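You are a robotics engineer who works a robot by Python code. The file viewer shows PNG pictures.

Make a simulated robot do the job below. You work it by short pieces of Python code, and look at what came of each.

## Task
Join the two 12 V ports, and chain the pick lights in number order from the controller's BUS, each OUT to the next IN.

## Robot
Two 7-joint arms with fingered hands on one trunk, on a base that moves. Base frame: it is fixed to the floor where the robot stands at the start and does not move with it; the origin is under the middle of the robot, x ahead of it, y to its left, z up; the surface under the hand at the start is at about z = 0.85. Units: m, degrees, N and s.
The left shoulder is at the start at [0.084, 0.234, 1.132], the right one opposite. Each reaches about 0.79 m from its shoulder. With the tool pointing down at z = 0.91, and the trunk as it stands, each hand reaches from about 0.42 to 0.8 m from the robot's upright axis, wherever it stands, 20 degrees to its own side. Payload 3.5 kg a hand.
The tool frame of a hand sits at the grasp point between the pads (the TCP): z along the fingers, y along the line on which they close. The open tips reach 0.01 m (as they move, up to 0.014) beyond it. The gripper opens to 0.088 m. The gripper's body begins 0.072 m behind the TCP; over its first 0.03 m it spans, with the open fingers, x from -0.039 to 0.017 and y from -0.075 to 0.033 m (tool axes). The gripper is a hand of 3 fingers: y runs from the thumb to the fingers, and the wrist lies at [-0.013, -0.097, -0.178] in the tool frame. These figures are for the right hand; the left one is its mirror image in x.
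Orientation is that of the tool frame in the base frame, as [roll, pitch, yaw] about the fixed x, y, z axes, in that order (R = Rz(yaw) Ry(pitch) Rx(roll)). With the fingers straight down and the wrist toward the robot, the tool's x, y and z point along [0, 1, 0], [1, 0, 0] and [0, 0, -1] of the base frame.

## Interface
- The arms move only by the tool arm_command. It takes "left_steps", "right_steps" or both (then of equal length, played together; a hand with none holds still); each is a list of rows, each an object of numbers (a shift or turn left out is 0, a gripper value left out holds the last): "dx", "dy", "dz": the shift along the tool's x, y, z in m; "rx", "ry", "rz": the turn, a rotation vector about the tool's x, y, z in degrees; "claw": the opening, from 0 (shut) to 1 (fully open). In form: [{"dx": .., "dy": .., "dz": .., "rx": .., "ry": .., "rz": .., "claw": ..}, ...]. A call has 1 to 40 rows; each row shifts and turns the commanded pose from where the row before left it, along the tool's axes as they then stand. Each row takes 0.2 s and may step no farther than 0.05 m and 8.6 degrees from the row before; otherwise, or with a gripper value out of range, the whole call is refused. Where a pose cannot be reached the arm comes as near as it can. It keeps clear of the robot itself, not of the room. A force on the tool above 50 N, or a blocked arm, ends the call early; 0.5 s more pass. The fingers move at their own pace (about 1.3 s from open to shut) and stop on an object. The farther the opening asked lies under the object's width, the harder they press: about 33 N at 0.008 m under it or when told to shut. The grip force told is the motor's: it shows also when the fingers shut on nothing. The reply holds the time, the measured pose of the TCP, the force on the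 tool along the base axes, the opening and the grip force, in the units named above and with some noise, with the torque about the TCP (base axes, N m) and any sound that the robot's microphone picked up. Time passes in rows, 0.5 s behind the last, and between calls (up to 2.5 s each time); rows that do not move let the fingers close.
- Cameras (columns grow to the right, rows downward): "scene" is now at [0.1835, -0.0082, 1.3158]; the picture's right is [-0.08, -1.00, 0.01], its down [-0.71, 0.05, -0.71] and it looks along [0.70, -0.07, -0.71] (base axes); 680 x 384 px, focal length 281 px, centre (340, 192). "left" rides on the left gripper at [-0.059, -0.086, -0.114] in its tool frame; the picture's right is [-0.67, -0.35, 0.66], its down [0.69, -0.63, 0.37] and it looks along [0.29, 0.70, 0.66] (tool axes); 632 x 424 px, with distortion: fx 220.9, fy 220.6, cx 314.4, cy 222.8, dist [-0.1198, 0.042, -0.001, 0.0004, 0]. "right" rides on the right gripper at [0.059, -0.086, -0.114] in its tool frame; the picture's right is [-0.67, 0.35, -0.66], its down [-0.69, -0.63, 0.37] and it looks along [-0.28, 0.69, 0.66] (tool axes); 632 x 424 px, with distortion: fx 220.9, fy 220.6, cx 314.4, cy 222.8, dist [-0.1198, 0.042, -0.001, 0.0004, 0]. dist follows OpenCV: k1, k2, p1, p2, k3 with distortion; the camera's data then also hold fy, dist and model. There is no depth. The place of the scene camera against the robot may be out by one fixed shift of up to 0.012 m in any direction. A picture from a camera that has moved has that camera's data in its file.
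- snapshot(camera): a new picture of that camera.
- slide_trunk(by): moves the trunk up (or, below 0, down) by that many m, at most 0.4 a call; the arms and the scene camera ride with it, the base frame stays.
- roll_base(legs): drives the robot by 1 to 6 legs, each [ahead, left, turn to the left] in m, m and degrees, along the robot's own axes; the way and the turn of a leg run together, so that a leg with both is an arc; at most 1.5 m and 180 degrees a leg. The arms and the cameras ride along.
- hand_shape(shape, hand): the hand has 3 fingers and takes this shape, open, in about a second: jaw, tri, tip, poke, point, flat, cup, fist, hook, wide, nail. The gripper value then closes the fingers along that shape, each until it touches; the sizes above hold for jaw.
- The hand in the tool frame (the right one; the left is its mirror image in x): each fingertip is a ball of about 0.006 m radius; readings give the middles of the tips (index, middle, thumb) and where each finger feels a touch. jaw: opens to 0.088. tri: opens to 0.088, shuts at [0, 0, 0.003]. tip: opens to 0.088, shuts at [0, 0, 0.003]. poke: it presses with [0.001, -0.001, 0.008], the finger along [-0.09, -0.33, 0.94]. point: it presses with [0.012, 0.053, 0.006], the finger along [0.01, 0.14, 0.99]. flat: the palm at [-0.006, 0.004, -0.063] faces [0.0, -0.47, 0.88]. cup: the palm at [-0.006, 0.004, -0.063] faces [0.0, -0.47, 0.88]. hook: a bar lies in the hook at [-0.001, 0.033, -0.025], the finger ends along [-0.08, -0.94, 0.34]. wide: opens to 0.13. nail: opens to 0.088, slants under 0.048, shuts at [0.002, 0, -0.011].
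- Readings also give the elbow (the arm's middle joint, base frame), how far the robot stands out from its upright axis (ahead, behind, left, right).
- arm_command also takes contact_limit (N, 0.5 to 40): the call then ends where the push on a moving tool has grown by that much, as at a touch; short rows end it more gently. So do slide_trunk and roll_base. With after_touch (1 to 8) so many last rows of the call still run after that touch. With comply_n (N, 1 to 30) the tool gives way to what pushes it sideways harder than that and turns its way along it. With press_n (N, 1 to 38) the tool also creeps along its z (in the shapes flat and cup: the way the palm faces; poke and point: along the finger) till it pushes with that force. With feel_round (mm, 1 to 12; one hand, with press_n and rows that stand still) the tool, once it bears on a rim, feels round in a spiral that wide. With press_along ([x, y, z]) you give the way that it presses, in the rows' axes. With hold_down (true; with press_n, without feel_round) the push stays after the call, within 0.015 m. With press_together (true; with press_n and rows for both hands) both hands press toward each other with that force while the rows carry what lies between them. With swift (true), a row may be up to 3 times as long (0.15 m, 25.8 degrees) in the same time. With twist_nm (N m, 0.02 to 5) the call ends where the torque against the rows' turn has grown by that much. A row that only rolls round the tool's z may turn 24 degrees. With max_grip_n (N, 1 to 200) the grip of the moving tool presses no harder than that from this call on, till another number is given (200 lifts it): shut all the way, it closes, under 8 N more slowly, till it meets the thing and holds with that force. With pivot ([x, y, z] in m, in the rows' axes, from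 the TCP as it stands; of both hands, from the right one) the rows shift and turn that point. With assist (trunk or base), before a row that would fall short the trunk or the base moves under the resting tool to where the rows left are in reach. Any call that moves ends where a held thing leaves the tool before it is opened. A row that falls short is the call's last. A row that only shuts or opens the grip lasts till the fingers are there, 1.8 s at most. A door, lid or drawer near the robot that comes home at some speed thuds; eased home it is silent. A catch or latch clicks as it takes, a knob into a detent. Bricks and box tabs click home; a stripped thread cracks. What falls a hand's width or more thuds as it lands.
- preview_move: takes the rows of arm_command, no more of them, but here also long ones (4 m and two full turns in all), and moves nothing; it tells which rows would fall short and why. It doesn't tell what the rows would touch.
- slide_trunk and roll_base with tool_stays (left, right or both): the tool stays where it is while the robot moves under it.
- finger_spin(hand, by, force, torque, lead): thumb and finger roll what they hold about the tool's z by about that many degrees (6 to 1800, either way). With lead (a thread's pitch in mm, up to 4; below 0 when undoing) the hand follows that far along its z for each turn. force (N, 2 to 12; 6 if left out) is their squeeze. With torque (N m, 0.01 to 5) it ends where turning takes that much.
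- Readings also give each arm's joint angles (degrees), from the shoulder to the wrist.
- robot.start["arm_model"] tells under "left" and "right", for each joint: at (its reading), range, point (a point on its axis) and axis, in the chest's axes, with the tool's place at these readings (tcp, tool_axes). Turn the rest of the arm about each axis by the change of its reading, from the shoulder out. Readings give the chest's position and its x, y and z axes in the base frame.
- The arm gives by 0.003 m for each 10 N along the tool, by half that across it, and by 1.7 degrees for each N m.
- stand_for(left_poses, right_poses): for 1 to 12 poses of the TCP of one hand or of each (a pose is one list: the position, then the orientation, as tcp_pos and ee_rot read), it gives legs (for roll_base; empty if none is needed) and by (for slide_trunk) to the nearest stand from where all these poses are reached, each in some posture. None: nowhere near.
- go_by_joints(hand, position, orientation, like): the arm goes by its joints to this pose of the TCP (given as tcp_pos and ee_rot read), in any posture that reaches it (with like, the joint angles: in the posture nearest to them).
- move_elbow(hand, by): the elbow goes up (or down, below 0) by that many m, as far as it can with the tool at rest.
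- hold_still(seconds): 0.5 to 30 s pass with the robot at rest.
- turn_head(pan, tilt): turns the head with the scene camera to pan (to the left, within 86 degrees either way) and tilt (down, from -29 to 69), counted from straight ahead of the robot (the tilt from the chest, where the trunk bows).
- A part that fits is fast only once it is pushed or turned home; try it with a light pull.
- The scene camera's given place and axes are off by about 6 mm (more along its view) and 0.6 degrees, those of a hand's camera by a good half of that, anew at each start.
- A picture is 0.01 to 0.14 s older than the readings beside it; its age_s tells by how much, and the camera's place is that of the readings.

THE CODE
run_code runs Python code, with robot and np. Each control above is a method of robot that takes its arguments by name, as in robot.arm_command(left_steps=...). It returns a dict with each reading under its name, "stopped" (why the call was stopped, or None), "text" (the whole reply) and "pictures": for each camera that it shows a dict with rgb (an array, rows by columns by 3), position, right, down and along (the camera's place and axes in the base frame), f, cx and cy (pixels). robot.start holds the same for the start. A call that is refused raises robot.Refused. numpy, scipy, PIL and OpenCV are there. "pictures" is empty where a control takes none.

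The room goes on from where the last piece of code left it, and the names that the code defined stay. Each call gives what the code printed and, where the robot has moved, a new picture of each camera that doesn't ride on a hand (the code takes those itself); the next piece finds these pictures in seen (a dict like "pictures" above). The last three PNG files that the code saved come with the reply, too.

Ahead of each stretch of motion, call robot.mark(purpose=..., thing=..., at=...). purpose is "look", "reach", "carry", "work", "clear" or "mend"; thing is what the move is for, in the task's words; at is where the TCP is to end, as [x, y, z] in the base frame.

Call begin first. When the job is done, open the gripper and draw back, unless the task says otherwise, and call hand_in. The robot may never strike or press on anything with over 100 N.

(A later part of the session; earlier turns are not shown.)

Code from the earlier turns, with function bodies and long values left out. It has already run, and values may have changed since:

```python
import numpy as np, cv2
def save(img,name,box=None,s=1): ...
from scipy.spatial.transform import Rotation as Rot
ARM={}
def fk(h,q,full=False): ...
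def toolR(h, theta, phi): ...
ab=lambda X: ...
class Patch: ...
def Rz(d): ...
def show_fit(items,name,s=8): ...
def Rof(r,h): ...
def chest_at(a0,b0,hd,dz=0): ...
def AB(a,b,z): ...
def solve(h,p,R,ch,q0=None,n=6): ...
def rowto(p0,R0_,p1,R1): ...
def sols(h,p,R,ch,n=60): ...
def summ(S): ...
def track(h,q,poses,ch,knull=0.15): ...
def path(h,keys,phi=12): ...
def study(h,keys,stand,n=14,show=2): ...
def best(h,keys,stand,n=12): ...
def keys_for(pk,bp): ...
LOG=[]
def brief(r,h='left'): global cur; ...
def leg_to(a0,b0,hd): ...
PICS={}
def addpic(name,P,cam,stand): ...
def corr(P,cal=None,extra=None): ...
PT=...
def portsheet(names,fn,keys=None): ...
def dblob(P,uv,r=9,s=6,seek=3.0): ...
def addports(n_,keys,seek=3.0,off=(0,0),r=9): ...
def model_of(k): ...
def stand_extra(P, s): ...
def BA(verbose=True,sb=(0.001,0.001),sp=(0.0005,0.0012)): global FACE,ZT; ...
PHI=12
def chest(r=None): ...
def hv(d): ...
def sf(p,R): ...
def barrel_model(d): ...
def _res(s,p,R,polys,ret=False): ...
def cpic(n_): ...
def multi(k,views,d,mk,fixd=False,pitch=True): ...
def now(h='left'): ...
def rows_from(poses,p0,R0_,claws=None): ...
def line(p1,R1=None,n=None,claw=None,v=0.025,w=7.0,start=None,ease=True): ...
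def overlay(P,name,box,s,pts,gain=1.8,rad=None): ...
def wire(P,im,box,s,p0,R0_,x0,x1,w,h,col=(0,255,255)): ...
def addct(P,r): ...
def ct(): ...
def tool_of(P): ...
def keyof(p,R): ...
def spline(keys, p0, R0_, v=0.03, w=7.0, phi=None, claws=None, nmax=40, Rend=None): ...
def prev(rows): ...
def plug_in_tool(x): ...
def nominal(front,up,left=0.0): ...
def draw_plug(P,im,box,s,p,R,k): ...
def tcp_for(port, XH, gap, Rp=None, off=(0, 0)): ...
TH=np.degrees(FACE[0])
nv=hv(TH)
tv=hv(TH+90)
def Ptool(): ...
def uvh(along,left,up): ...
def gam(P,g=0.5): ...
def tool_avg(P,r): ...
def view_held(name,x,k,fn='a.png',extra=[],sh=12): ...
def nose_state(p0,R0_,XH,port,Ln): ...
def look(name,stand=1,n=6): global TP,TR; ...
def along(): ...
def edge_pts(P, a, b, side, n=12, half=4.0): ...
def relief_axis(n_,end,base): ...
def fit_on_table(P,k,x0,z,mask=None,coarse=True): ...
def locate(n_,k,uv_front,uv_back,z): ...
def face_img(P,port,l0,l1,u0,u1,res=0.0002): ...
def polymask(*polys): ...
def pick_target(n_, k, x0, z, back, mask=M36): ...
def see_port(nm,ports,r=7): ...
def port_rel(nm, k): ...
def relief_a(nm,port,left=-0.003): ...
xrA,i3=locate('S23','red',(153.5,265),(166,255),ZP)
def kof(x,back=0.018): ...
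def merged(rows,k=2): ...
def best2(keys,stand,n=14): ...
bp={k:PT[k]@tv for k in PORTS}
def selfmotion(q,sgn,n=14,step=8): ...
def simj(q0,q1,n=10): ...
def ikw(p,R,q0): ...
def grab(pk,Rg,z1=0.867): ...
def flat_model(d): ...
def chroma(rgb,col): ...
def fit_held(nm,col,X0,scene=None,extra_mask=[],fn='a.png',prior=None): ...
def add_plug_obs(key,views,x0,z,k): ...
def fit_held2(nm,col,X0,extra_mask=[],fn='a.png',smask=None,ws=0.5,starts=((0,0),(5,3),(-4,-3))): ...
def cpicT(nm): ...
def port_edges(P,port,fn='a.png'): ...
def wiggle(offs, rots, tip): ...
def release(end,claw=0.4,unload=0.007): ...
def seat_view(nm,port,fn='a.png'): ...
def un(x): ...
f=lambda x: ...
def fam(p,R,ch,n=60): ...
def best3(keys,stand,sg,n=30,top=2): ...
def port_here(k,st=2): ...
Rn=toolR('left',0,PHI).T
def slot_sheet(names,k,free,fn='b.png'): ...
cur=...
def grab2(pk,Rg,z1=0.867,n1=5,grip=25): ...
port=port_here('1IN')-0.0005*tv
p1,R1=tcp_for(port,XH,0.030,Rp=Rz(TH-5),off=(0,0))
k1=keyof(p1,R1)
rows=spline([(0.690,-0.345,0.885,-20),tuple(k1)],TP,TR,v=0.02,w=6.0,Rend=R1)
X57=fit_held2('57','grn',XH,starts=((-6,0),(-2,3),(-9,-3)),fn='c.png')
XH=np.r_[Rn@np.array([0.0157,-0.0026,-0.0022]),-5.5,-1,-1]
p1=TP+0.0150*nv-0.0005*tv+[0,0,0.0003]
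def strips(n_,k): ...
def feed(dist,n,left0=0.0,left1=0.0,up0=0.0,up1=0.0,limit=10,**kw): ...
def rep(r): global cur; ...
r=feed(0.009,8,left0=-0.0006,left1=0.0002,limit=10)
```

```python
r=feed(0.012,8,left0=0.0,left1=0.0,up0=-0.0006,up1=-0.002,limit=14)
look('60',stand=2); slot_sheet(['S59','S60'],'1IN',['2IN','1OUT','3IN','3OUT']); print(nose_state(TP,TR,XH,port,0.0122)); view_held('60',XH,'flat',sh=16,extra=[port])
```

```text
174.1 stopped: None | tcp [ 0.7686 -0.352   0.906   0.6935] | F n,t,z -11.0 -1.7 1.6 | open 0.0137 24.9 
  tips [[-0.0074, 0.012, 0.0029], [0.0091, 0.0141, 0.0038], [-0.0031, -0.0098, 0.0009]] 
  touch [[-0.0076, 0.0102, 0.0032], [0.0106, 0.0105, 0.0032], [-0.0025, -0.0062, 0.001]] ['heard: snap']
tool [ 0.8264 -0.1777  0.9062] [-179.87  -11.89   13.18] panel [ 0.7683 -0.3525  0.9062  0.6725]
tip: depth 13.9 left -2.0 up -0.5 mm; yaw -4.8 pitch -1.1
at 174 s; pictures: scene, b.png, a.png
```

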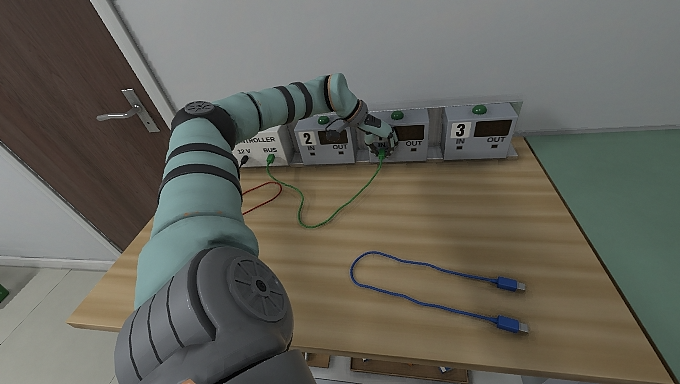

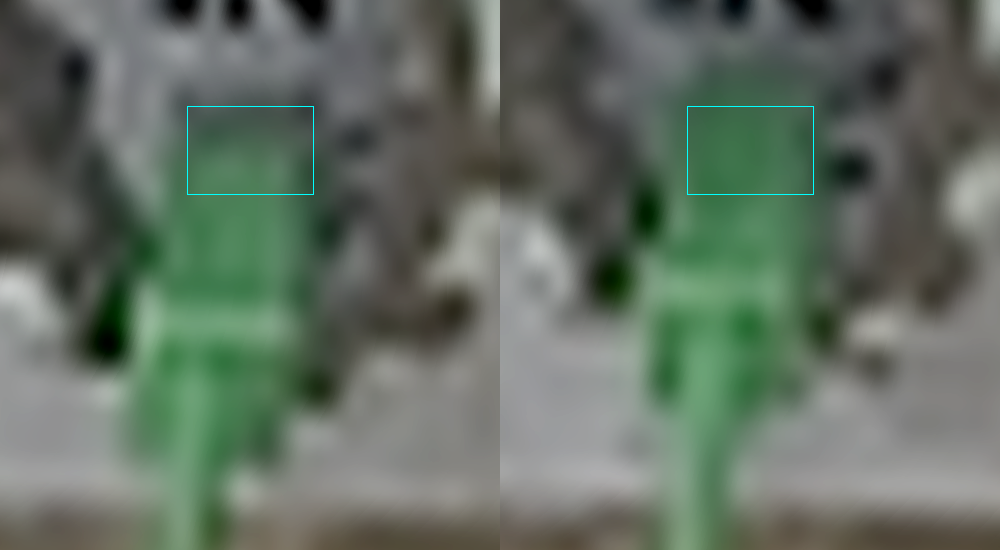

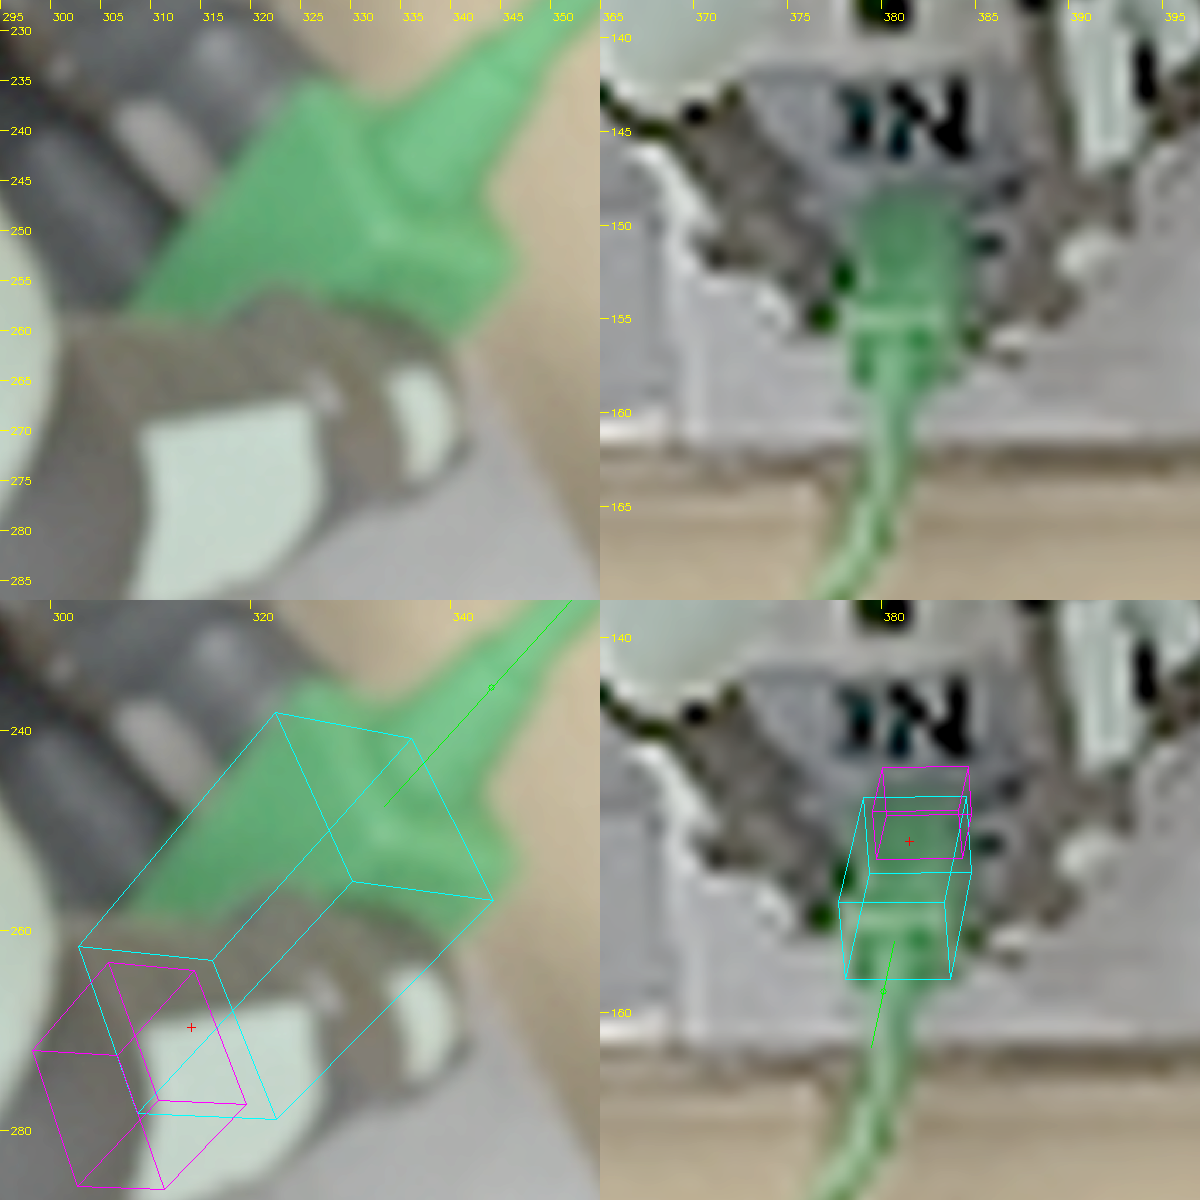

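```python
r=feed(0.003,3,limit=5)
look('61',stand=2)
end=(0.705,bp['1IN']+0.005,0.965,-3)
robot.mark(purpose='clear',thing='green plug in IN of pick light 1',at=[float(v) for v in AB(*end[:3])])
r=robot.arm_command(left_steps=release(end,unload=0.006)); brief(r)
look('62',stand=2); seat_view('62',port_here('1IN')); save(gam(PICS['S62'],0.7)['rgb'],'b.png',s=2)
```

```text
175.3 stopped: stopped in row 3 (left hand): the force on the tool changed by as much as was asked; the commanded pose now lies on the row's line, as far along as the tool got | tcp [ 0.7685 -0.3532  0.9071  0.5935] | F n,t,z -10.0 -0.4 0.9 | open 0.0139 25.2 
  tips [[-0.0049, 0.0123, 0.0023], [0.0084, 0.0124, 0.0029], [-0.0021, -0.0097, 0.0009]] 
  touch [[-0.0055, 0.0098, 0.003], [0.0095, 0.0105, 0.0032], [-0.002, -0.0056, 0.0013]] []
tool [ 0.8261 -0.1784  0.9066] [-179.87  -11.75   13.1 ] panel [ 0.7678 -0.3531  0.9066  0.5973]
{'stopped': None, 'time_s': 179.2, 'left_tcp_pos': [0.7673, -0.1854, 0.9627], 'left_ee_rot': [180.0, -12.6, 10.1], 'left_wrist_force': [-1.0, 0.2, 0.1], 'left_ft_torque': [-0.01, 0.01, 0.0], 'left_opening': 0.0343, 'left_finger_force': 0.1, 'left_joint angles': [32.7, 112.7, -40.6, 92.6, -50.8, 49.1, 97.5], 'left_elbow': [0.4735, 0.0246, 1.2169]}
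   left joints allow a turn about the tool's z of : [320.0, -30.0]
tool [ 0.7672 -0.1859  0.9628] [180.   -12.64  10.1 ] panel [ 0.7087 -0.3476  0.9628 -2.4049]
at 179 s; pictures: scene, a.png, b.png
```

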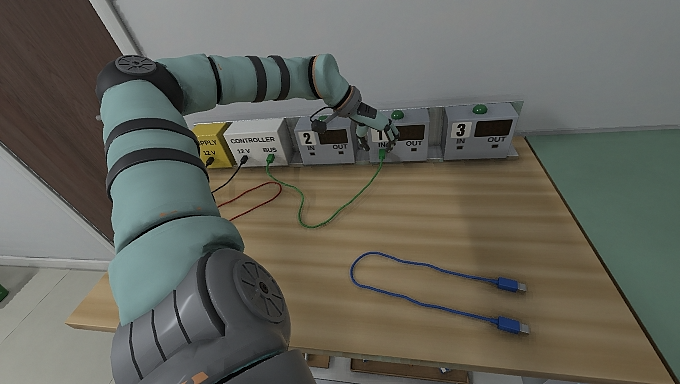

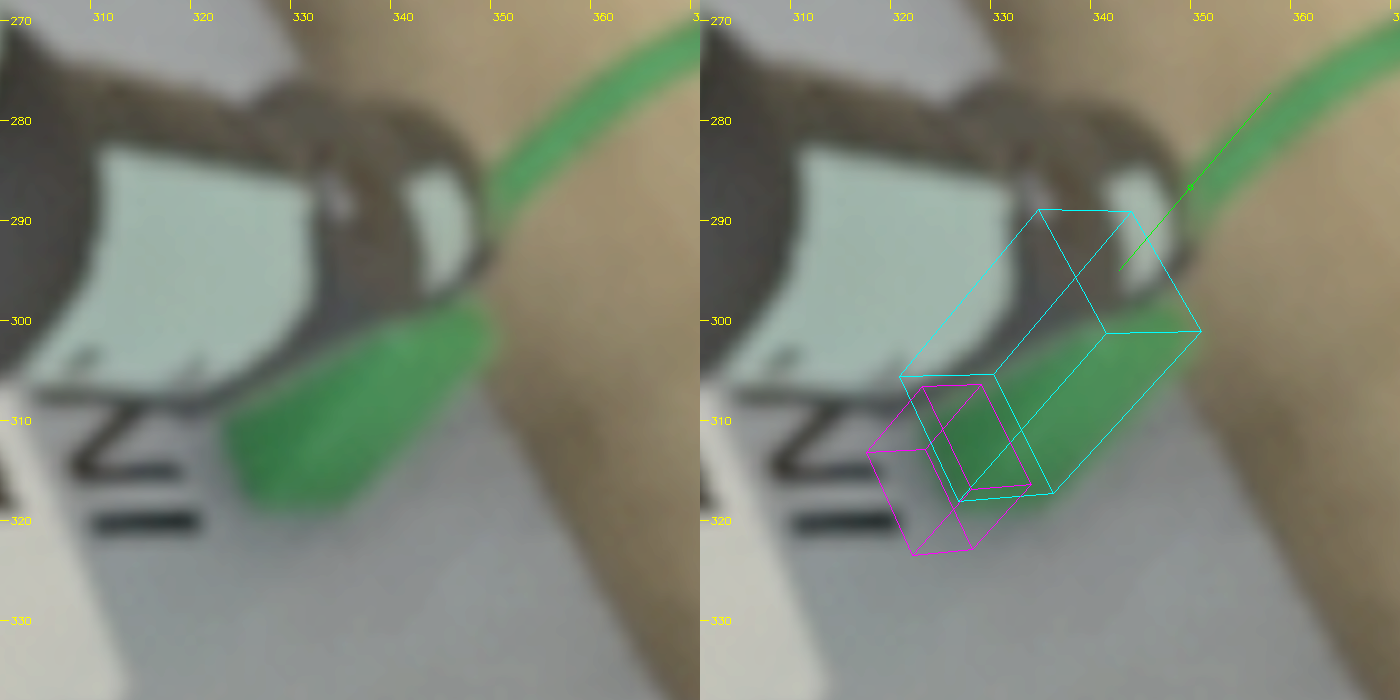

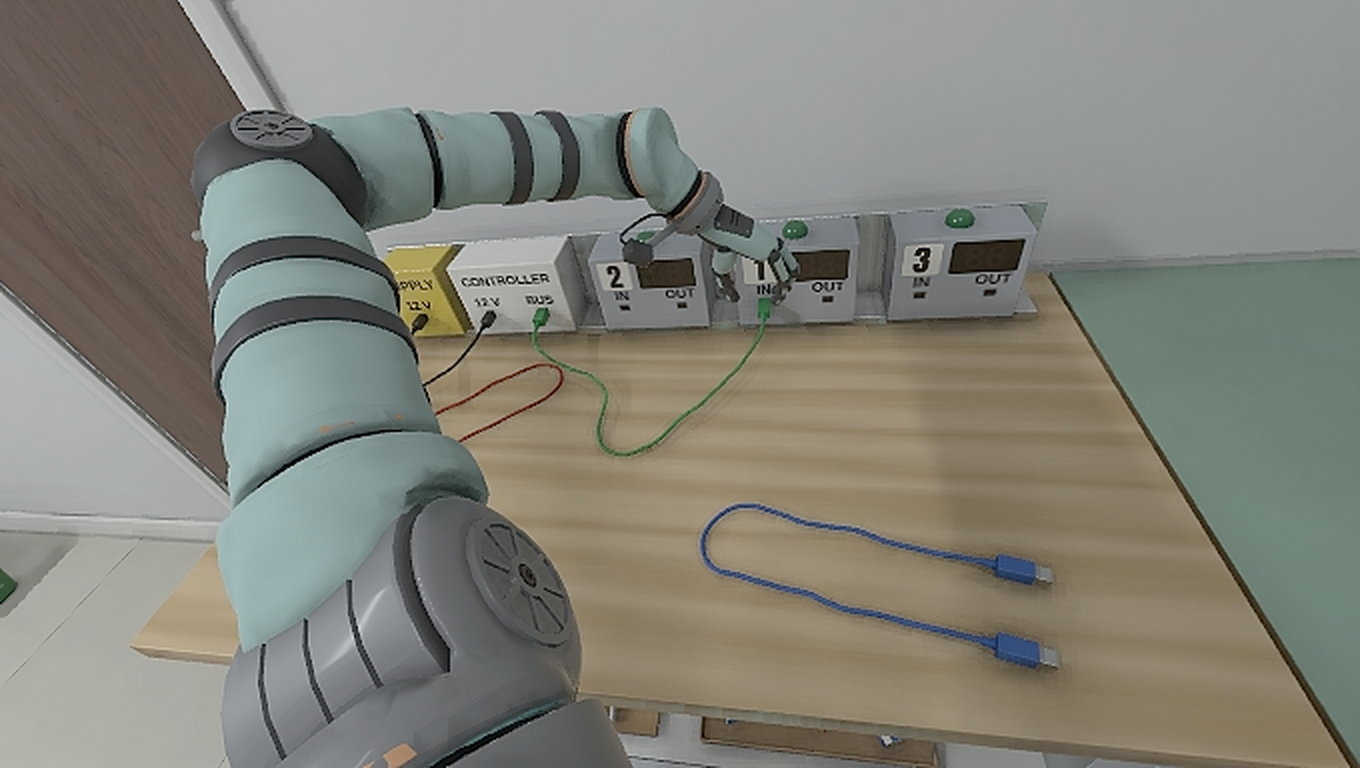

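```python
kA0=kof(xrA,0.0165); print(kA0,xrA)
kA=[(kA0[0],kA0[1],0.861,kA0[3]),(0.535,0.125,0.89,128),(0.53,0.07,0.96,110),(0.59,-0.08,1.0,75),(0.65,-0.28,0.98,35),(0.70,-0.42,0.92,5),(0.77,bp['1OUT'],0.905,0)]
ph=AB(kA0[0],kA0[1],0.90); Rh=toolR('left',xrA[2],PHI); ch=chest()
S=sols('left',ph,Rh,ch,120); q0=np.array(cur['left_joint angles'],float); out=[]
ps=path('left',[(kA0[0],kA0[1],0.90,kA0[3])]+kA)
lo,hi=ARM['left']['rng'].T
for s in S:
    t=track('left',s[:7],ps,ch)
    out.append((np.abs(s[:7]-q0).max(),s,None if t is None else (round(t[1]),t[0][-1].round(0).tolist(),t[2][:,2].min().round(2)),np.minimum(s[:7]-lo,hi-s[:7]).min()))
out.sort(key=lambda o:(o[1][5]>0,o[1][0]))
for o in out[::2]: print(round(o[0]),o[1][:7].round(0).tolist(),o[1][7].round(2),round(o[3]),o[2])
```

```text
[  0.56592507   0.14218822   0.861      132.65768173] [  0.5081623    0.27079119 145.16422371]
136 [-63.0, 49.0, 62.0, 103.0, 73.0, -87.0, 80.0] 1.1 3 (5, [39.0, 69.0, -9.0, 69.0, 110.0, -81.0, -29.0], np.float64(1.03))
139 [-59.0, 48.0, 63.0, 103.0, 72.0, -90.0, 79.0] 1.08 7 (8, [39.0, 68.0, -7.0, 69.0, 109.0, -83.0, -29.0], np.float64(1.03))
159 [-38.0, 39.0, 73.0, 103.0, 67.0, -110.0, 70.0] 0.98 28 (16, [39.0, 59.0, 6.0, 69.0, 101.0, -94.0, -26.0], np.float64(0.96))
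168 [-25.0, 36.0, 79.0, 104.0, 62.0, -119.0, 62.0] 0.93 40 (16, [41.0, 52.0, 16.0, 69.0, 95.0, -104.0, -25.0], np.float64(0.92))
170 [-21.0, 35.0, 82.0, 104.0, 59.0, -121.0, 59.0] 0.92 40 (16, [42.0, 48.0, 21.0, 70.0, 92.0, -109.0, -24.0], np.float64(0.91))
171 [-20.0, 35.0, 82.0, 104.0, 59.0, -122.0, 58.0] 0.92 40 (16, [43.0, 47.0, 22.0, 70.0, 91.0, -110.0, -24.0], np.float64(0.9))
224 [-13.0, 135.0, -86.0, 104.0, -44.0, -11.0, -127.0] 1.29 12 None
175 [-5.0, 34.0, 91.0, 104.0, 48.0, -126.0, 45.0] 0.89 38 (3, [47.0, 40.0, 34.0, 70.0, 84.0, -120.0, -25.0], np.float64(0.87))
265 [1.0, 135.0, -94.0, 104.0, -11.0, -7.0, -167.0] 1.3 5 None
264 [2.0, 135.0, -95.0, 104.0, -12.0, -7.0, -167.0] 1.3 5 None
266 [2.0, 135.0, -95.0, 104.0, -10.0, -7.0, -169.0] 1.3 3 None
173 [11.0, 36.0, 100.0, 104.0, 32.0, -124.0, 27.0] 0.88 40 (3, [78.0, 20.0, 86.0, 71.0, 25.0, -132.0, -58.0], np.float64(0.86))
83 [15.0, 136.0, -102.0, 104.0, 32.0, -8.0, 144.0] 1.3 11 None
171 [17.0, 37.0, 103.0, 104.0, 25.0, -122.0, 19.0] 0.89 40 (3, [78.0, 20.0, 86.0, 71.0, 25.0, -132.0, -58.0], np.float64(0.87))
109 [28.0, 137.0, -109.0, 103.0, 58.0, -13.0, 115.0] 1.3 10 None
158 [36.0, 43.0, 112.0, 103.0, 3.0, -109.0, -6.0] 0.93 35 (7, [80.0, 20.0, 89.0, 71.0, 22.0, -130.0, -60.0], np.float64(0.91))
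119 [43.0, 140.0, -116.0, 103.0, 68.0, -21.0, 102.0] 1.3 7 None
124 [58.0, 144.0, -121.0, 102.0, 73.0, -30.0, 94.0] 1.28 3 None
124 [58.0, 144.0, -121.0, 102.0, 73.0, -31.0, 94.0] 1.28 3 None
163 [64.0, 56.0, 122.0, 102.0, -26.0, -83.0, -40.0] 1.04 25 (15, [90.0, 21.0, 104.0, 71.0, -2.0, -120.0, -77.0], np.float64(1.02))
165 [75.0, 62.0, 124.0, 102.0, -35.0, -71.0, -52.0] 1.09 23 (15, [96.0, 23.0, 113.0, 71.0, -15.0, -113.0, -85.0], np.float64(1.07))
176 [106.0, 76.0, 121.0, 101.0, -50.0, -44.0, -78.0] 1.21 26 (15, [108.0, 31.0, 132.0, 70.0, -43.0, -95.0, -101.0], np.float64(1.17))
210 [149.0, 86.0, 103.0, 99.0, -49.0, -20.0, -112.0] 1.29 21 (3, [114.0, 38.0, 144.0, 70.0, -60.0, -82.0, -108.0], np.float64(1.21))
234 [167.0, 87.0, 94.0, 99.0, -34.0, -13.0, -136.0] 1.3 3 (3, [114.0, 38.0, 144.0, 70.0, -60.0, -82.0, -108.0], np.float64(1.21))
234 [167.0, 87.0, 94.0, 99.0, -34.0, -13.0, -136.0] 1.3 3 (3, [114.0, 38.0, 144.0, 70.0, -60.0, -82.0, -108.0], np.float64(1.21))
252 [-59.0, 48.0, 63.0, 103.0, -161.0, 90.0, -154.0] 1.08 3 None
182 [-13.0, 135.0, -86.0, 104.0, 131.0, 11.0, 47.0] 1.29 12 None
201 [-3.0, 135.0, -92.0, 104.0, 150.0, 8.0, 25.0] 1.3 12 None
209 [-1.0, 135.0, -93.0, 104.0, 158.0, 8.0, 17.0] 1.3 6 None
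183 [2.0, 35.0, 95.0, 104.0, 132.0, 126.0, 129.0] 0.88 32 (3, [53.0, 32.0, 46.0, 70.0, 160.0, 130.0, 59.0], np.float64(0.86))
177 [9.0, 35.0, 99.0, 104.0, 126.0, 125.0, 121.0] 0.88 38 (3, [53.0, 32.0, 46.0, 70.0, 160.0, 130.0, 59.0], np.float64(0.86))
126 [11.0, 135.0, -100.0, 104.0, -161.0, 8.0, -29.0] 1.3 3 None
143 [16.0, 136.0, -103.0, 104.0, -147.0, 9.0, -46.0] 1.3 11 None
169 [22.0, 38.0, 106.0, 104.0, 118.0, 119.0, 112.0] 0.89 40 (3, [53.0, 32.0, 46.0, 70.0, 160.0, 130.0, 59.0], np.float64(0.87))
169 [23.0, 38.0, 106.0, 104.0, 118.0, 118.0, 111.0] 0.9 40 (3, [53.0, 32.0, 46.0, 70.0, 160.0, 130.0, 59.0], np.float64(0.87))
177 [34.0, 138.0, -112.0, 103.0, -125.0, 16.0, -79.0] 1.3 9 None
187 [44.0, 140.0, -116.0, 103.0, -122.0, 22.0, -90.0] 1.3 7 None
191 [49.0, 141.0, -118.0, 103.0, -122.0, 25.0, -94.0] 1.29 6 None
199 [58.0, 144.0, -121.0, 102.0, -123.0, 30.0, -101.0] 1.28 3 None
199 [58.0, 144.0, -121.0, 102.0, -123.0, 31.0, -102.0] 1.28 3 None
164 [74.0, 62.0, 124.0, 102.0, 106.0, 72.0, 89.0] 1.09 23 (15, [98.0, 24.0, 116.0, 71.0, 90.0, 110.0, 21.0], np.float64(1.07))
164 [95.0, 72.0, 124.0, 101.0, 106.0, 53.0, 82.0] 1.18 23 (15, [106.0, 29.0, 129.0, 70.0, 82.0, 98.0, 22.0], np.float64(1.16))
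171 [148.0, 86.0, 104.0, 99.0, 120.0, 20.0, 59.0] 1.28 22 (3, [113.0, 37.0, 143.0, 70.0, 73.0, 83.0, 25.0], np.float64(1.21))
at 179 s; pictures: none, as the robot has not moved
```

```python
def simfull(q0,q1,n=10):
    pc,Rx=chest(); q0=np.array(q0,float); q1=np.array(q1,float)
    for s in np.linspace(0,1,n+1):
        p_,R_,pts,_=fk('left',q0+(q1-q0)*s,True); p=Rx@p_+pc; R=Rx@R_
        print(round(s,1),'tcp',ab(p).round(3),'cam',ab(p+R@[-0.059,-0.086,-0.114]).round(2),'wrist',ab(Rx@pts[5]+pc).round(2),'elbow',ab(Rx@pts[3]+pc).round(2),'hd %.0f tilt %.0f'%(keyof(p,R)[3],np.degrees(np.arccos(-R[2,2]))))
for z in (0.895,0.93):
    q1,e=ikw(AB(kA0[0],kA0[1],z),Rh,np.array([-48,44,67,103,70,-100,75.])); print(z,q1.round(0),e); simfull(q0,q1)
t=track('left',q1,ps,ch); print(t[0][::3].round(0)); print(np.array([ab(e_) for e_ in t[2][::3]]).round(2))
```

```text
0.895 [ -49.   43.   67.  103.   69. -100.   75.] 0.00016087494278303524
0.0 tcp [ 0.706 -0.348  0.966] cam [ 0.63 -0.26  1.06] wrist [ 0.68 -0.25  1.14] elbow [ 0.47 -0.08  1.22] hd -2 tilt 13
0.1 tcp [ 0.712 -0.414  0.968] cam [ 0.63 -0.3   1.03] wrist [ 0.68 -0.27  1.11] elbow [ 0.48 -0.08  1.18] hd 3 tilt 22
0.2 tcp [ 0.727 -0.449  0.98 ] cam [ 0.63 -0.34  1.02] wrist [ 0.67 -0.28  1.08] elbow [ 0.48 -0.07  1.15] hd 14 tilt 34
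0.3 tcp [ 0.754 -0.448  0.99 ] cam [ 0.63 -0.35  1.01] wrist [ 0.66 -0.28  1.06] elbow [ 0.48 -0.06  1.11] hd 28 tilt 42
0.4 tcp [ 0.787 -0.408  0.988] cam [ 0.65 -0.35  1.  ] wrist [ 0.66 -0.26  1.04] elbow [ 0.47 -0.05  1.08] hd 44 tilt 46
0.5 tcp [ 0.813 -0.337  0.971] cam [ 0.66 -0.32  0.99] wrist [ 0.65 -0.23  1.03] elbow [ 0.44 -0.03  1.05] hd 62 tilt 45
0.6 tcp [ 0.818 -0.242  0.942] cam [ 0.67 -0.27  0.98] wrist [ 0.64 -0.19  1.02] elbow [ 0.41 -0.01  1.03] hd 79 tilt 38
0.7 tcp [ 0.794 -0.136  0.909] cam [ 0.67 -0.2   0.97] wrist [ 0.62 -0.13  1.02] elbow [0.38 0.01 1.01] hd 97 tilt 29
0.8 tcp [ 0.74  -0.03   0.885] cam [ 0.65 -0.13  0.97] wrist [ 0.6  -0.07  1.02] elbow [0.33 0.03 1.01] hd 112 tilt 18
0.9 tcp [0.662 0.064 0.879] cam [ 0.61 -0.05  0.97] wrist [ 0.56 -0.    1.04] elbow [0.28 0.05 1.01] hd 124 tilt 9
1.0 tcp [0.566 0.142 0.895] cam [0.56 0.02 0.99] wrist [0.51 0.06 1.07] elbow [0.23 0.06 1.03] hd 133 tilt 12
0.93 [ -51.   45.   71.  104.   75. -104.   76.] 7.429509195278944e-06
0.0 tcp [ 0.706 -0.348  0.966] cam [ 0.63 -0.26  1.06] wrist [ 0.68 -0.25  1.14] elbow [ 0.47 -0.08  1.22] hd -2 tilt 13
0.1 tcp [ 0.713 -0.415  0.972] cam [ 0.63 -0.3   1.04] wrist [ 0.68 -0.27  1.11] elbow [ 0.48 -0.08  1.19] hd 3 tilt 23
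0.2 tcp [ 0.729 -0.45   0.986] cam [ 0.63 -0.34  1.02] wrist [ 0.67 -0.28  1.09] elbow [ 0.48 -0.07  1.15] hd 15 tilt 35
0.3 tcp [ 0.758 -0.446  0.999] cam [ 0.63 -0.35  1.01] wrist [ 0.66 -0.28  1.07] elbow [ 0.48 -0.06  1.12] hd 30 tilt 43
0.4 tcp [ 0.792 -0.404  0.999] cam [ 0.65 -0.35  1.01] wrist [ 0.66 -0.26  1.05] elbow [ 0.47 -0.05  1.09] hd 46 tilt 47
0.5 tcp [ 0.816 -0.329  0.983] cam [ 0.66 -0.32  1.01] wrist [ 0.65 -0.23  1.04] elbow [ 0.44 -0.03  1.06] hd 64 tilt 45
0.6 tcp [ 0.82  -0.232  0.956] cam [ 0.68 -0.27  1.  ] wrist [ 0.64 -0.18  1.04] elbow [ 0.41 -0.01  1.04] hd 81 tilt 38
0.7 tcp [ 0.794 -0.126  0.927] cam [ 0.67 -0.2   0.99] wrist [ 0.62 -0.13  1.04] elbow [0.38 0.02 1.03] hd 99 tilt 28
0.8 tcp [ 0.739 -0.023  0.907] cam [ 0.65 -0.12  0.99] wrist [ 0.6  -0.06  1.05] elbow [0.33 0.04 1.02] hd 113 tilt 17
0.9 tcp [0.66  0.068 0.907] cam [ 0.62 -0.04  1.  ] wrist [0.56 0.   1.07] elbow [0.28 0.06 1.03] hd 125 tilt 9
1.0 tcp [0.566 0.142 0.93 ] cam [0.56 0.02 1.03] wrist [0.51 0.06 1.11] elbow [0.23 0.07 1.05] hd 133 tilt 12
[[ -48.   43.   68.  103.   70. -102.   75.]
 [ -45.   37.   67.  107.   66. -101.   71.]
 [ -50.   35.   76.  120.   79. -105.   64.]
 [ -48.   41.   80.  127.   91. -109.   57.]
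 [ -41.   51.   77.  127.   99. -109.   50.]
 [ -30.   60.   64.  126.  100. -104.   41.]
 [ -15.   70.   46.  119.  100.  -95.   28.]
 [   5.   73.   21.  106.  100.  -85.    7.]
 [  30.   66.    3.   83.  104.  -86.  -17.]]
[[ 0.23  0.06  1.02]
 [ 0.21  0.05  1.  ]
 [ 0.19  0.06  1.02]
 [ 0.22  0.06  1.02]
 [ 0.28  0.06  1.03]
 [ 0.35  0.03  1.03]
 [ 0.42 -0.01  1.03]
 [ 0.46 -0.06  1.03]
 [ 0.5  -0.14  1.01]]
at 179 s; pictures: none, as the robot has not moved
```

```python
for like in ([28,137,-109,103,58,-13,115],[43,140,-116,103,68,-21,102],[34,138,-112,103,-125,16,-79]):
    q1,e=ikw(AB(kA0[0],kA0[1],0.895),Rh,np.array(like,float)); print(q1.round(0),e); simfull(q0,q1)
keysA=[(0.66,-0.28,0.99,15),(0.60,-0.10,1.0,65),(0.565,0.08,0.96,118),(kA0[0],kA0[1],0.892,kA0[3])]
rowsA=spline(keysA,TP,TR,v=0.035,w=7.5); print(len(rowsA)); print(robot.preview_move(left_steps=rowsA)['text'])
```

```text
[  30.  137. -110.  103.   57.  -14.  117.] 2.2933743830001335e-05
0.0 tcp [ 0.706 -0.348  0.966] cam [ 0.63 -0.26  1.06] wrist [ 0.68 -0.25  1.14] elbow [ 0.47 -0.08  1.22] hd -2 tilt 13
0.1 tcp [ 0.704 -0.328  0.946] cam [ 0.62 -0.25  1.05] wrist [ 0.68 -0.23  1.12] elbow [ 0.46 -0.07  1.22] hd 7 tilt 8
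0.2 tcp [ 0.704 -0.302  0.929] cam [ 0.61 -0.23  1.03] wrist [ 0.67 -0.2   1.1 ] elbow [ 0.45 -0.07  1.23] hd 17 tilt 5
0.3 tcp [ 0.707 -0.268  0.913] cam [ 0.61 -0.22  1.02] wrist [ 0.67 -0.17  1.09] elbow [ 0.45 -0.07  1.24] hd 29 tilt 3
0.4 tcp [ 0.709 -0.226  0.899] cam [ 0.61 -0.2   1.01] wrist [ 0.65 -0.14  1.07] elbow [ 0.44 -0.07  1.25] hd 42 tilt 3
0.5 tcp [ 0.708 -0.176  0.887] cam [ 0.61 -0.17  1.  ] wrist [ 0.64 -0.1   1.06] elbow [ 0.43 -0.06  1.26] hd 55 tilt 2
0.6 tcp [ 0.701 -0.117  0.878] cam [ 0.6  -0.14  1.  ] wrist [ 0.62 -0.07  1.06] elbow [ 0.42 -0.06  1.27] hd 70 tilt 2
0.7 tcp [ 0.686 -0.053  0.874] cam [ 0.6  -0.11  0.99] wrist [ 0.6  -0.03  1.06] elbow [ 0.41 -0.06  1.27] hd 85 tilt 3
0.8 tcp [0.658 0.014 0.875] cam [ 0.59 -0.07  0.99] wrist [ 0.57 -0.    1.06] elbow [ 0.4  -0.06  1.28] hd 100 tilt 5
0.9 tcp [0.619 0.081 0.882] cam [ 0.58 -0.02  0.99] wrist [0.54 0.03 1.06] elbow [ 0.39 -0.06  1.29] hd 116 tilt 8
1.0 tcp [0.566 0.142 0.895] cam [0.56 0.02 0.99] wrist [0.51 0.06 1.07] elbow [ 0.38 -0.06  1.3 ] hd 133 tilt 12
[  44.  139. -117.  103.   66.  -22.  104.] 1.292362621226158e-05
0.0 tcp [ 0.706 -0.348  0.966] cam [ 0.63 -0.26  1.06] wrist [ 0.68 -0.25  1.14] elbow [ 0.47 -0.08  1.22] hd -2 tilt 13
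0.1 tcp [ 0.708 -0.332  0.954] cam [ 0.62 -0.25  1.05] wrist [ 0.68 -0.23  1.13] elbow [ 0.46 -0.07  1.23] hd 6 tilt 10
0.2 tcp [ 0.714 -0.308  0.944] cam [ 0.62 -0.24  1.04] wrist [ 0.68 -0.2   1.11] elbow [ 0.45 -0.07  1.24] hd 17 tilt 9
0.3 tcp [ 0.722 -0.275  0.934] cam [ 0.62 -0.22  1.03] wrist [ 0.67 -0.17  1.1 ] elbow [ 0.44 -0.07  1.24] hd 28 tilt 8
0.4 tcp [ 0.73  -0.232  0.925] cam [ 0.62 -0.2   1.02] wrist [ 0.66 -0.14  1.09] elbow [ 0.43 -0.06  1.25] hd 41 tilt 7
0.5 tcp [ 0.733 -0.179  0.916] cam [ 0.62 -0.17  1.02] wrist [ 0.64 -0.1   1.08] elbow [ 0.42 -0.06  1.26] hd 55 tilt 7
0.6 tcp [ 0.728 -0.117  0.908] cam [ 0.62 -0.14  1.01] wrist [ 0.62 -0.07  1.08] elbow [ 0.41 -0.05  1.27] hd 69 tilt 5
0.7 tcp [ 0.71  -0.049  0.902] cam [ 0.61 -0.11  1.01] wrist [ 0.6  -0.04  1.07] elbow [ 0.4  -0.05  1.28] hd 85 tilt 5
0.8 tcp [0.678 0.02  0.897] cam [ 0.6  -0.06  1.  ] wrist [ 0.58 -0.    1.07] elbow [ 0.39 -0.04  1.28] hd 100 tilt 6
0.9 tcp [0.63  0.086 0.895] cam [ 0.58 -0.02  1.  ] wrist [0.55 0.03 1.07] elbow [ 0.37 -0.04  1.29] hd 116 tilt 9
1.0 tcp [0.566 0.142 0.895] cam [0.56 0.02 0.99] wrist [0.51 0.06 1.07] elbow [ 0.36 -0.04  1.3 ] hd 133 tilt 12
[  36.  138. -113.  103. -127.   17.  -78.] 2.1104983077054444e-05
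0.0 tcp [ 0.706 -0.348  0.966] cam [ 0.63 -0.26  1.06] wrist [ 0.68 -0.25  1.14] elbow [ 0.47 -0.08  1.22] hd -2 tilt 13
0.1 tcp [ 0.729 -0.289  0.936] cam [ 0.65 -0.2   1.03] wrist [ 0.68 -0.23  1.12] elbow [ 0.46 -0.07  1.23] hd -23 tilt 29
0.2 tcp [ 0.746 -0.231  0.918] cam [ 0.67 -0.15  1.02] wrist [ 0.68 -0.2   1.1 ] elbow [ 0.45 -0.07  1.23] hd -48 tilt 44
0.3 tcp [ 0.756 -0.176  0.908] cam [ 0.69 -0.1   1.03] wrist [ 0.67 -0.17  1.09] elbow [ 0.45 -0.07  1.24] hd -71 tilt 54
0.4 tcp [ 0.757 -0.126  0.904] cam [ 0.71 -0.07  1.04] wrist [ 0.66 -0.14  1.08] elbow [ 0.44 -0.06  1.25] hd -91 tilt 59
0.5 tcp [ 0.749 -0.079  0.9  ] cam [ 0.71 -0.05  1.05] wrist [ 0.64 -0.1   1.07] elbow [ 0.43 -0.06  1.26] hd -111 tilt 57
0.6 tcp [ 0.73  -0.035  0.897] cam [ 0.71 -0.03  1.05] wrist [ 0.62 -0.07  1.06] elbow [ 0.42 -0.06  1.27] hd -136 tilt 50
0.7 tcp [0.702 0.008 0.893] cam [ 0.69 -0.03  1.04] wrist [ 0.6  -0.04  1.06] elbow [ 0.41 -0.05  1.28] hd -164 tilt 38
0.8 tcp [0.664 0.053 0.89 ] cam [ 0.66 -0.02  1.03] wrist [ 0.57 -0.    1.06] elbow [ 0.4  -0.05  1.28] hd 171 tilt 23
0.9 tcp [0.618 0.098 0.89 ] cam [0.62 0.   1.01] wrist [0.54 0.03 1.07] elbow [ 0.39 -0.05  1.29] hd 150 tilt 6
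1.0 tcp [0.566 0.142 0.895] cam [0.56 0.02 0.99] wrist [0.51 0.06 1.07] elbow [ 0.37 -0.05  1.3 ] hd 133 tilt 12
22
left hand would fall short: row 7, 8, 9, 10, 11, 12, 13 (row 7: joint 2 at its end (1 is at the shoulder); short by 0.005 m and 1.0 degrees; another posture of the arm reaches the last pose; with assist the robot looks for a place from which the rows are in reach)
left fingertips at the last pose, as now bent (base frame): [[0.54, 0.279, 0.889], [0.529, 0.287, 0.892], [0.509, 0.243, 0.89]]
at 179 s; pictures: scene
```

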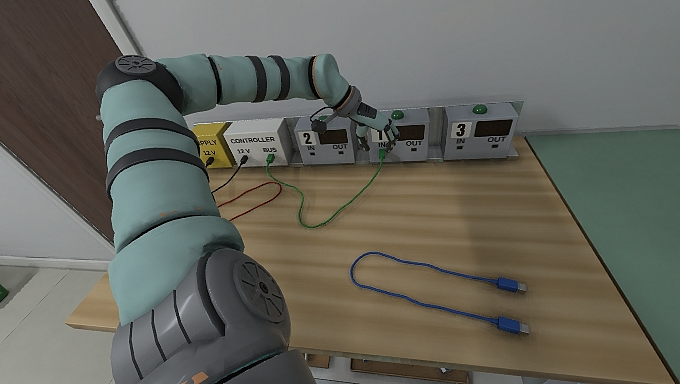

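```python
def pv(rows):
    t=robot.preview_move(left_steps=rows)['text'].split('\n')[0]; print(len(rows),t[:330]); return t.startswith('every')
kh=(kA0[0],kA0[1],0.892,kA0[3]); ph=AB(*kh[:3]); pg=AB(kA0[0],kA0[1],0.858)
for z,a1,a2 in ((0.95,0.68,0.65),(0.94,0.69,0.67),(0.96,0.68,0.66)):
    keysA=[(a1,-0.26,z+0.005,18),(a2,-0.08,z,68),(0.585,0.09,z-0.015,120),kh]
    rowsA=spline(keysA,TP,TR,v=0.035,w=7.5); print(z,a1,a2); pv(rowsA)
    kc=[(0.555,0.137,0.872,131),(0.53,0.12,0.89,127),(0.55,0.06,0.94,108),(0.63,-0.08,z,68),(0.67,-0.28,z,22),(0.70,-0.41,0.92,4),(0.735,bp['1OUT'],0.906,0)]
    rowsC=spline(kc,pg,Rh,v=0.035,w=7.5)
    allr=merged(rowsA,2)+line(pg,Rh,n=1,start=(ph,Rh))+merged(rowsC,2)+line(AB(0.772,bp['1OUT'],0.906),toolR('left',TH,PHI),n=1,start=(AB(*kc[-1][:3]),toolR('left',TH,PHI)))
    pv(allr)
```

```text
0.95 0.68 0.65
22 left hand would fall short: row 13, 15 (row 13: joint 2 at its end (1 is at the shoulder); short by 0.012 m and 4.0 degrees; another posture of the arm reaches the last pose; with assist the robot looks for a place from which the rows are in reach)
25 left hand would fall short: row 7, 8, 9, 15, 16, 17, 18, 19, 20, 21, 22, 23 (row 7: joint 2 at its end (1 is at the shoulder); short by 0.036 m and 11.0 degrees; another posture of the arm reaches the last pose; with assist the robot looks for a place from which the rows are in reach)
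0.94 0.69 0.67
22 every row is in reach
25 left hand would fall short: row 15, 16, 17, 18, 19, 20, 21, 22, 23 (row 15: joint 2, 7 at its end (1 is at the shoulder); short by 0.055 m and 13.0 degrees; another posture of the arm reaches the last pose; with assist the robot looks for a place from which the rows are in reach)
0.96 0.68 0.66
22 left hand would fall short: row 13, 14, 16 (row 13: joint 2 at its end (1 is at the shoulder); short by 0.024 m and 7.0 degrees; another posture of the arm reaches the last pose; with assist the robot looks for a place from which the rows are in reach)
25 left hand would fall short: row 7, 8, 9, 10, 15, 16, 17, 18, 19, 20, 21, 22, 23 (row 7: joint 2 at its end (1 is at the shoulder); short by 0.05 m and 14.0 degrees; another posture of the arm reaches the last pose; with assist the robot looks for a place from which the rows are in reach)
at 179 s; pictures: scene
```

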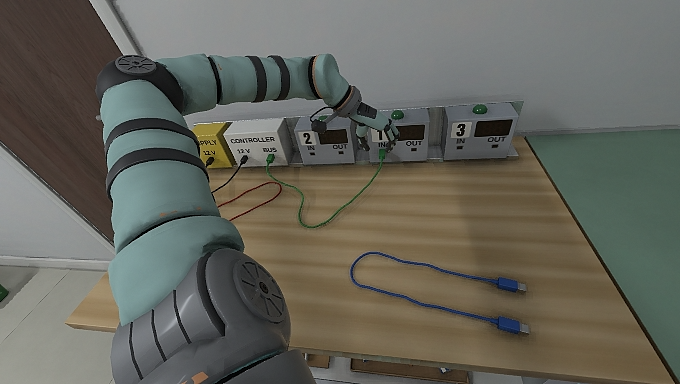

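```python
def jpath(q0,q1,n=20):
    pc,Rx=chest(); q0=np.array(q0,float); q1=np.array(q1,float); o=[]
    for s in np.linspace(0,1,n+1):
        p_,R_,pts,_=fk('left',q0+(q1-q0)*s,True); p=Rx@p_+pc; R=Rx@R_
        o.append(np.r_[ab(p),ab(Rx@pts[3]+pc),np.degrees(np.arccos(-R[2,2])),ab(p+R@[-0.059,-0.086,-0.114])])
    return np.array(o)
for km in ((0.60,-0.30,0.98,0),(0.56,-0.25,0.97,0),(0.55,-0.15,0.97,5),(0.58,-0.10,0.96,15),(0.52,-0.20,0.97,-10)):
    qm,e=ikw(AB(*km[:3]),toolR('left',TH+km[3],PHI),q0)
    for like,z in (([-48,44,67,103,70,-100,75],0.91),([-35,39,74,103,66,-112,68],0.91)):
        q1,e1=ikw(AB(kA0[0],kA0[1],z),Rh,np.array(like,float)); o=jpath(qm,q1); i=o[:,0].argmax()
        print(km,qm.round(0),round(e,4),like[0],'max a',o[i,:3].round(3),'min z',o[o[:,2].argmin(),:3].round(3),'len',np.linalg.norm(np.diff(o[:,:3],axis=0),axis=1).sum().round(2),'elbow',o[:,5].min().round(2),'tilt',o[:,6].max().round(0))
```

```text
(0.6, -0.3, 0.98, 0) [ 41. 138. -62. 120. -20.  33.  83.] 0.0 -48 max a [ 0.764 -0.287  0.93 ] min z [0.667 0.027 0.891] len 0.9 elbow 1.03 tilt 35.0
(0.6, -0.3, 0.98, 0) [ 41. 138. -62. 120. -20.  33.  83.] 0.0 -35 max a [ 0.79  -0.293  1.007] min z [0.566 0.142 0.91 ] len 0.98 elbow 0.97 tilt 45.0
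(0.56, -0.25, 0.97, 0) [ 72. 144. -90. 127. -45.  41.  92.] 0.0031 -48 max a [ 0.766 -0.298  0.938] min z [0.68  0.003 0.886] len 1.03 elbow 1.01 tilt 42.0
(0.56, -0.25, 0.97, 0) [ 72. 144. -90. 127. -45.  41.  92.] 0.0031 -35 max a [ 0.792 -0.303  1.02 ] min z [0.638 0.077 0.91 ] len 1.13 elbow 0.97 tilt 54.0
(0.55, -0.15, 0.97, 5) [ 48. 144. -96. 112.  -6.  54.  40.] 0.0377 -48 max a [ 0.74  -0.248  0.854] min z [ 0.735 -0.19   0.853] len 0.89 elbow 1.02 tilt 24.0
(0.55, -0.15, 0.97, 5) [ 48. 144. -96. 112.  -6.  54.  40.] 0.0377 -35 max a [ 0.777 -0.268  0.926] min z [0.686 0.009 0.902] len 0.99 elbow 0.97 tilt 34.0
(0.58, -0.1, 0.96, 15) [ 29. 144. -95. 108.  19.  57.  22.] 0.0187 -48 max a [ 0.712 -0.214  0.816] min z [ 0.675 -0.321  0.796] len 0.82 elbow 1.03 tilt 13.0
(0.58, -0.1, 0.96, 15) [ 29. 144. -95. 108.  19.  57.  22.] 0.0187 -35 max a [ 0.754 -0.24   0.881] min z [ 0.685 -0.335  0.834] len 0.91 elbow 0.97 tilt 22.0
(0.52, -0.2, 0.97, -10) [ 49. 144. -86. 122. -17.  50.  49.] 0.0366 -48 max a [ 0.746 -0.262  0.888] min z [ 0.705 -0.059  0.875] len 0.93 elbow 1.02 tilt 30.0
(0.52, -0.2, 0.97, -10) [ 49. 144. -86. 122. -17.  50.  49.] 0.0366 -35 max a [ 0.78  -0.274  0.963] min z [0.633 0.08  0.908] len 1.03 elbow 0.97 tilt 42.0
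at 179 s; pictures: none, as the robot has not moved
```

```python
from scipy.optimize import minimize
HP=np.array([[0,0,0.01,0.01],[0,0.035,0,0.012],[0,-0.035,0,0.012],[0.01,0.03,-0.05,0.025],[-0.059,-0.086,-0.114,0.035],[0.012,-0.02,-0.09,0.05]])
def clear_q(q,ch):
    pc,Rx=ch; p_,R_,pts,_=fk('left',q,True); p=Rx@p_+pc; R=Rx@R_
    X=np.vstack([p+HP[:,:3]@R.T,Rx@pts[5]+pc,Rx@pts[3]+pc,Rx@(pts[3]+pts[5])/2+pc]); r=np.r_[HP[:,3],0.06,0.075,0.06]
    a=X@nv; z=X[:,2]
    box=lambda a0,z0: np.where((a<a0)|(z>z0),np.hypot(np.clip(a0-a,0,None),np.clip(z-z0,0,None)),-np.minimum(a-a0,z0-z))
    d=np.minimum.reduce([box(0.78,1.0),box(0.68,0.915),box(0.30,0.858),0.85-a])-r
    return d.min(),p,R
def cost_via(qv,qa,qb,ch,det=False,mrg=0.035):
    Q=np.vstack([qa+(qv-qa)*np.linspace(0,1,9)[:,None],qv+(qb-qv)*np.linspace(0,1,9)[1:,None]]); c=[clear_q(q,ch) for q in Q]
    d=np.array([x[0] for x in c]); P_=np.array([x[1] for x in c]); L=np.linalg.norm(np.diff(P_,axis=0),axis=1).sum()
    J=(np.abs(qv-qa).sum()+np.abs(qb-qv).sum())/1000; m=np.minimum(qv-lo,hi-qv)
    if det: return d.round(3),L,J,P_
    need=np.full(len(d),mrg); need[-2:]=0.02; need[0]=0
    return L+J+300*(np.clip(need-d,0,None)**2).sum()+0.002*(np.clip(12-m,0,None)**2).sum()
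ch=chest(); qA,e=ikw(AB(kA0[0],kA0[1],0.895),Rh,np.array([-45,42,68,103,69,-103,74.])); print(qA.round(0))
best=None
for s_ in (0.4,0.55):
    x0=q0+(qA-q0)*s_+[0,10,0,15,0,0,0]
    o=minimize(cost_via,x0,args=(q0,qA,ch),method='Powell',options=dict(maxfev=1500,xtol=0.5,ftol=1e-3)); print(o.x.round(0),o.fun)
    if best is None or o.fun<best.fun: best=o
qv=best.x; d,L,J,P_=cost_via(qv,q0,qA,ch,True); print(d,L,J); simfull(q0,qv,5); simfull(qv,qA,5)
```

```text
[ -45.   42.   68.  103.   69. -103.   73.]
[ -46.   98.   51.  124.   58. -101.   74.] 1.4472257125386414
[ -50.  110.   35.  133.   46. -100.   73.] 1.4065247346494723
[0.031 0.038 0.044 0.042 0.037 0.034 0.035 0.034 0.036 0.048 0.039 0.032 0.037 0.036 0.028 0.026 0.017] 0.7510838183789152 0.6327865840665093
0.0 tcp [ 0.706 -0.348  0.966] cam [ 0.63 -0.26  1.06] wrist [ 0.68 -0.25  1.14] elbow [ 0.47 -0.08  1.22] hd -2 tilt 13
0.2 tcp [ 0.714 -0.412  0.978] cam [ 0.61 -0.31  1.03] wrist [ 0.65 -0.28  1.11] elbow [ 0.47 -0.08  1.21] hd 4 tilt 30
0.4 tcp [ 0.723 -0.433  0.988] cam [ 0.6  -0.34  1.01] wrist [ 0.61 -0.3   1.09] elbow [ 0.47 -0.08  1.21] hd 20 tilt 43
0.6 tcp [ 0.724 -0.409  0.983] cam [ 0.58 -0.35  0.99] wrist [ 0.57 -0.31  1.07] elbow [ 0.47 -0.08  1.21] hd 37 tilt 50
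0.8 tcp [ 0.706 -0.352  0.968] cam [ 0.55 -0.34  0.97] wrist [ 0.53 -0.32  1.06] elbow [ 0.47 -0.08  1.2 ] hd 46 tilt 56
1.0 tcp [ 0.664 -0.284  0.966] cam [ 0.51 -0.3   0.96] wrist [ 0.48 -0.32  1.05] elbow [ 0.47 -0.07  1.2 ] hd 31 tilt 68
0.0 tcp [ 0.664 -0.284  0.966] cam [ 0.51 -0.3   0.96] wrist [ 0.48 -0.32  1.05] elbow [ 0.47 -0.07  1.2 ] hd 31 tilt 68
0.2 tcp [ 0.694 -0.212  0.983] cam [ 0.55 -0.27  0.98] wrist [ 0.53 -0.28  1.08] elbow [ 0.44 -0.02  1.17] hd 65 tilt 59
0.4 tcp [ 0.702 -0.122  0.986] cam [ 0.58 -0.22  1.  ] wrist [ 0.56 -0.21  1.1 ] elbow [0.39 0.02 1.13] hd 86 tilt 49
0.6 tcp [ 0.685 -0.026  0.972] cam [ 0.6  -0.15  1.01] wrist [ 0.57 -0.13  1.1 ] elbow [0.34 0.05 1.09] hd 102 tilt 37
0.8 tcp [0.639 0.066 0.941] cam [ 0.59 -0.06  1.01] wrist [ 0.56 -0.03  1.1 ] elbow [0.29 0.06 1.05] hd 117 tilt 24
1.0 tcp [0.566 0.142 0.895] cam [0.56 0.02 0.99] wrist [0.51 0.06 1.07] elbow [0.23 0.06 1.01] hd 133 tilt 12
at 179 s; pictures: none, as the robot has not moved
```

```python
print(cur['trunk travel left (down, up)'])
R0n=toolR('left',TH,PHI)
def chain(segs,dz,k=2):
    rows=line(TP-[0,0,dz],TR,n=1,start=(TP,TR)); p,R=TP-[0,0,dz],TR
    for keys in segs:
        K=[(a,b,z-dz,h) for a,b,z,h in keys]; rows+=merged(spline(K,p,R,v=0.035,w=7.5),k); p,R=AB(*K[-1][:3]),toolR('left',TH+K[-1][3],PHI)
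    return rows
segA=[(0.68,-0.26,0.965,18),(0.65,-0.08,0.96,68),(0.585,0.09,0.935,120),kh,(kh[0],kh[1],0.858,kh[3])]
segC=[(0.555,0.137,0.872,131),(0.535,0.12,0.89,127),(0.56,0.06,0.94,108),(0.63,-0.08,0.96,68),(0.67,-0.28,0.96,22),(0.70,-0.41,0.92,4),(0.735,bp['1OUT'],0.906,0),(0.772,bp['1OUT'],0.906,0)]
segB=[(0.68,-0.26,0.965,18),(0.62,-0.10,0.95,68),(0.55,0.0,0.892,110),(0.55,0.0,0.858,110)]
segD=[(0.555,-0.005,0.89,105),(0.62,-0.08,0.93,65),(0.69,-0.15,0.92,15),(0.735,bp['2IN'],0.906,0),(0.772,bp['2IN'],0.906,0)]
for dz in (0.06,0.10,0.14):
    print(dz); pv(chain([segA,segC],dz)); pv(chain([segB,segD],dz))
```

```text
[-0.196, 0.259]
0.06
26 every row is in reach
23 every row is in reach
0.1
26 every row is in reach
23 every row is in reach
0.14
26 left hand would fall short: row 12, 13, 14 (row 12: joint 3, 7 at its end (1 is at the shoulder); short by 0.023 m and 2.0 degrees; another posture of the arm reaches the last pose; with assist the robot looks for a place from which the rows are in reach)
23 left hand would fall short: row 18 (row 18: joint 3 at its end (1 is at the shoulder); short by 0.006 m and 3.0 degrees; another posture of the arm reaches the last pose; with assist the robot looks for a place from which the rows are in reach)
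at 179 s; pictures: scene
```

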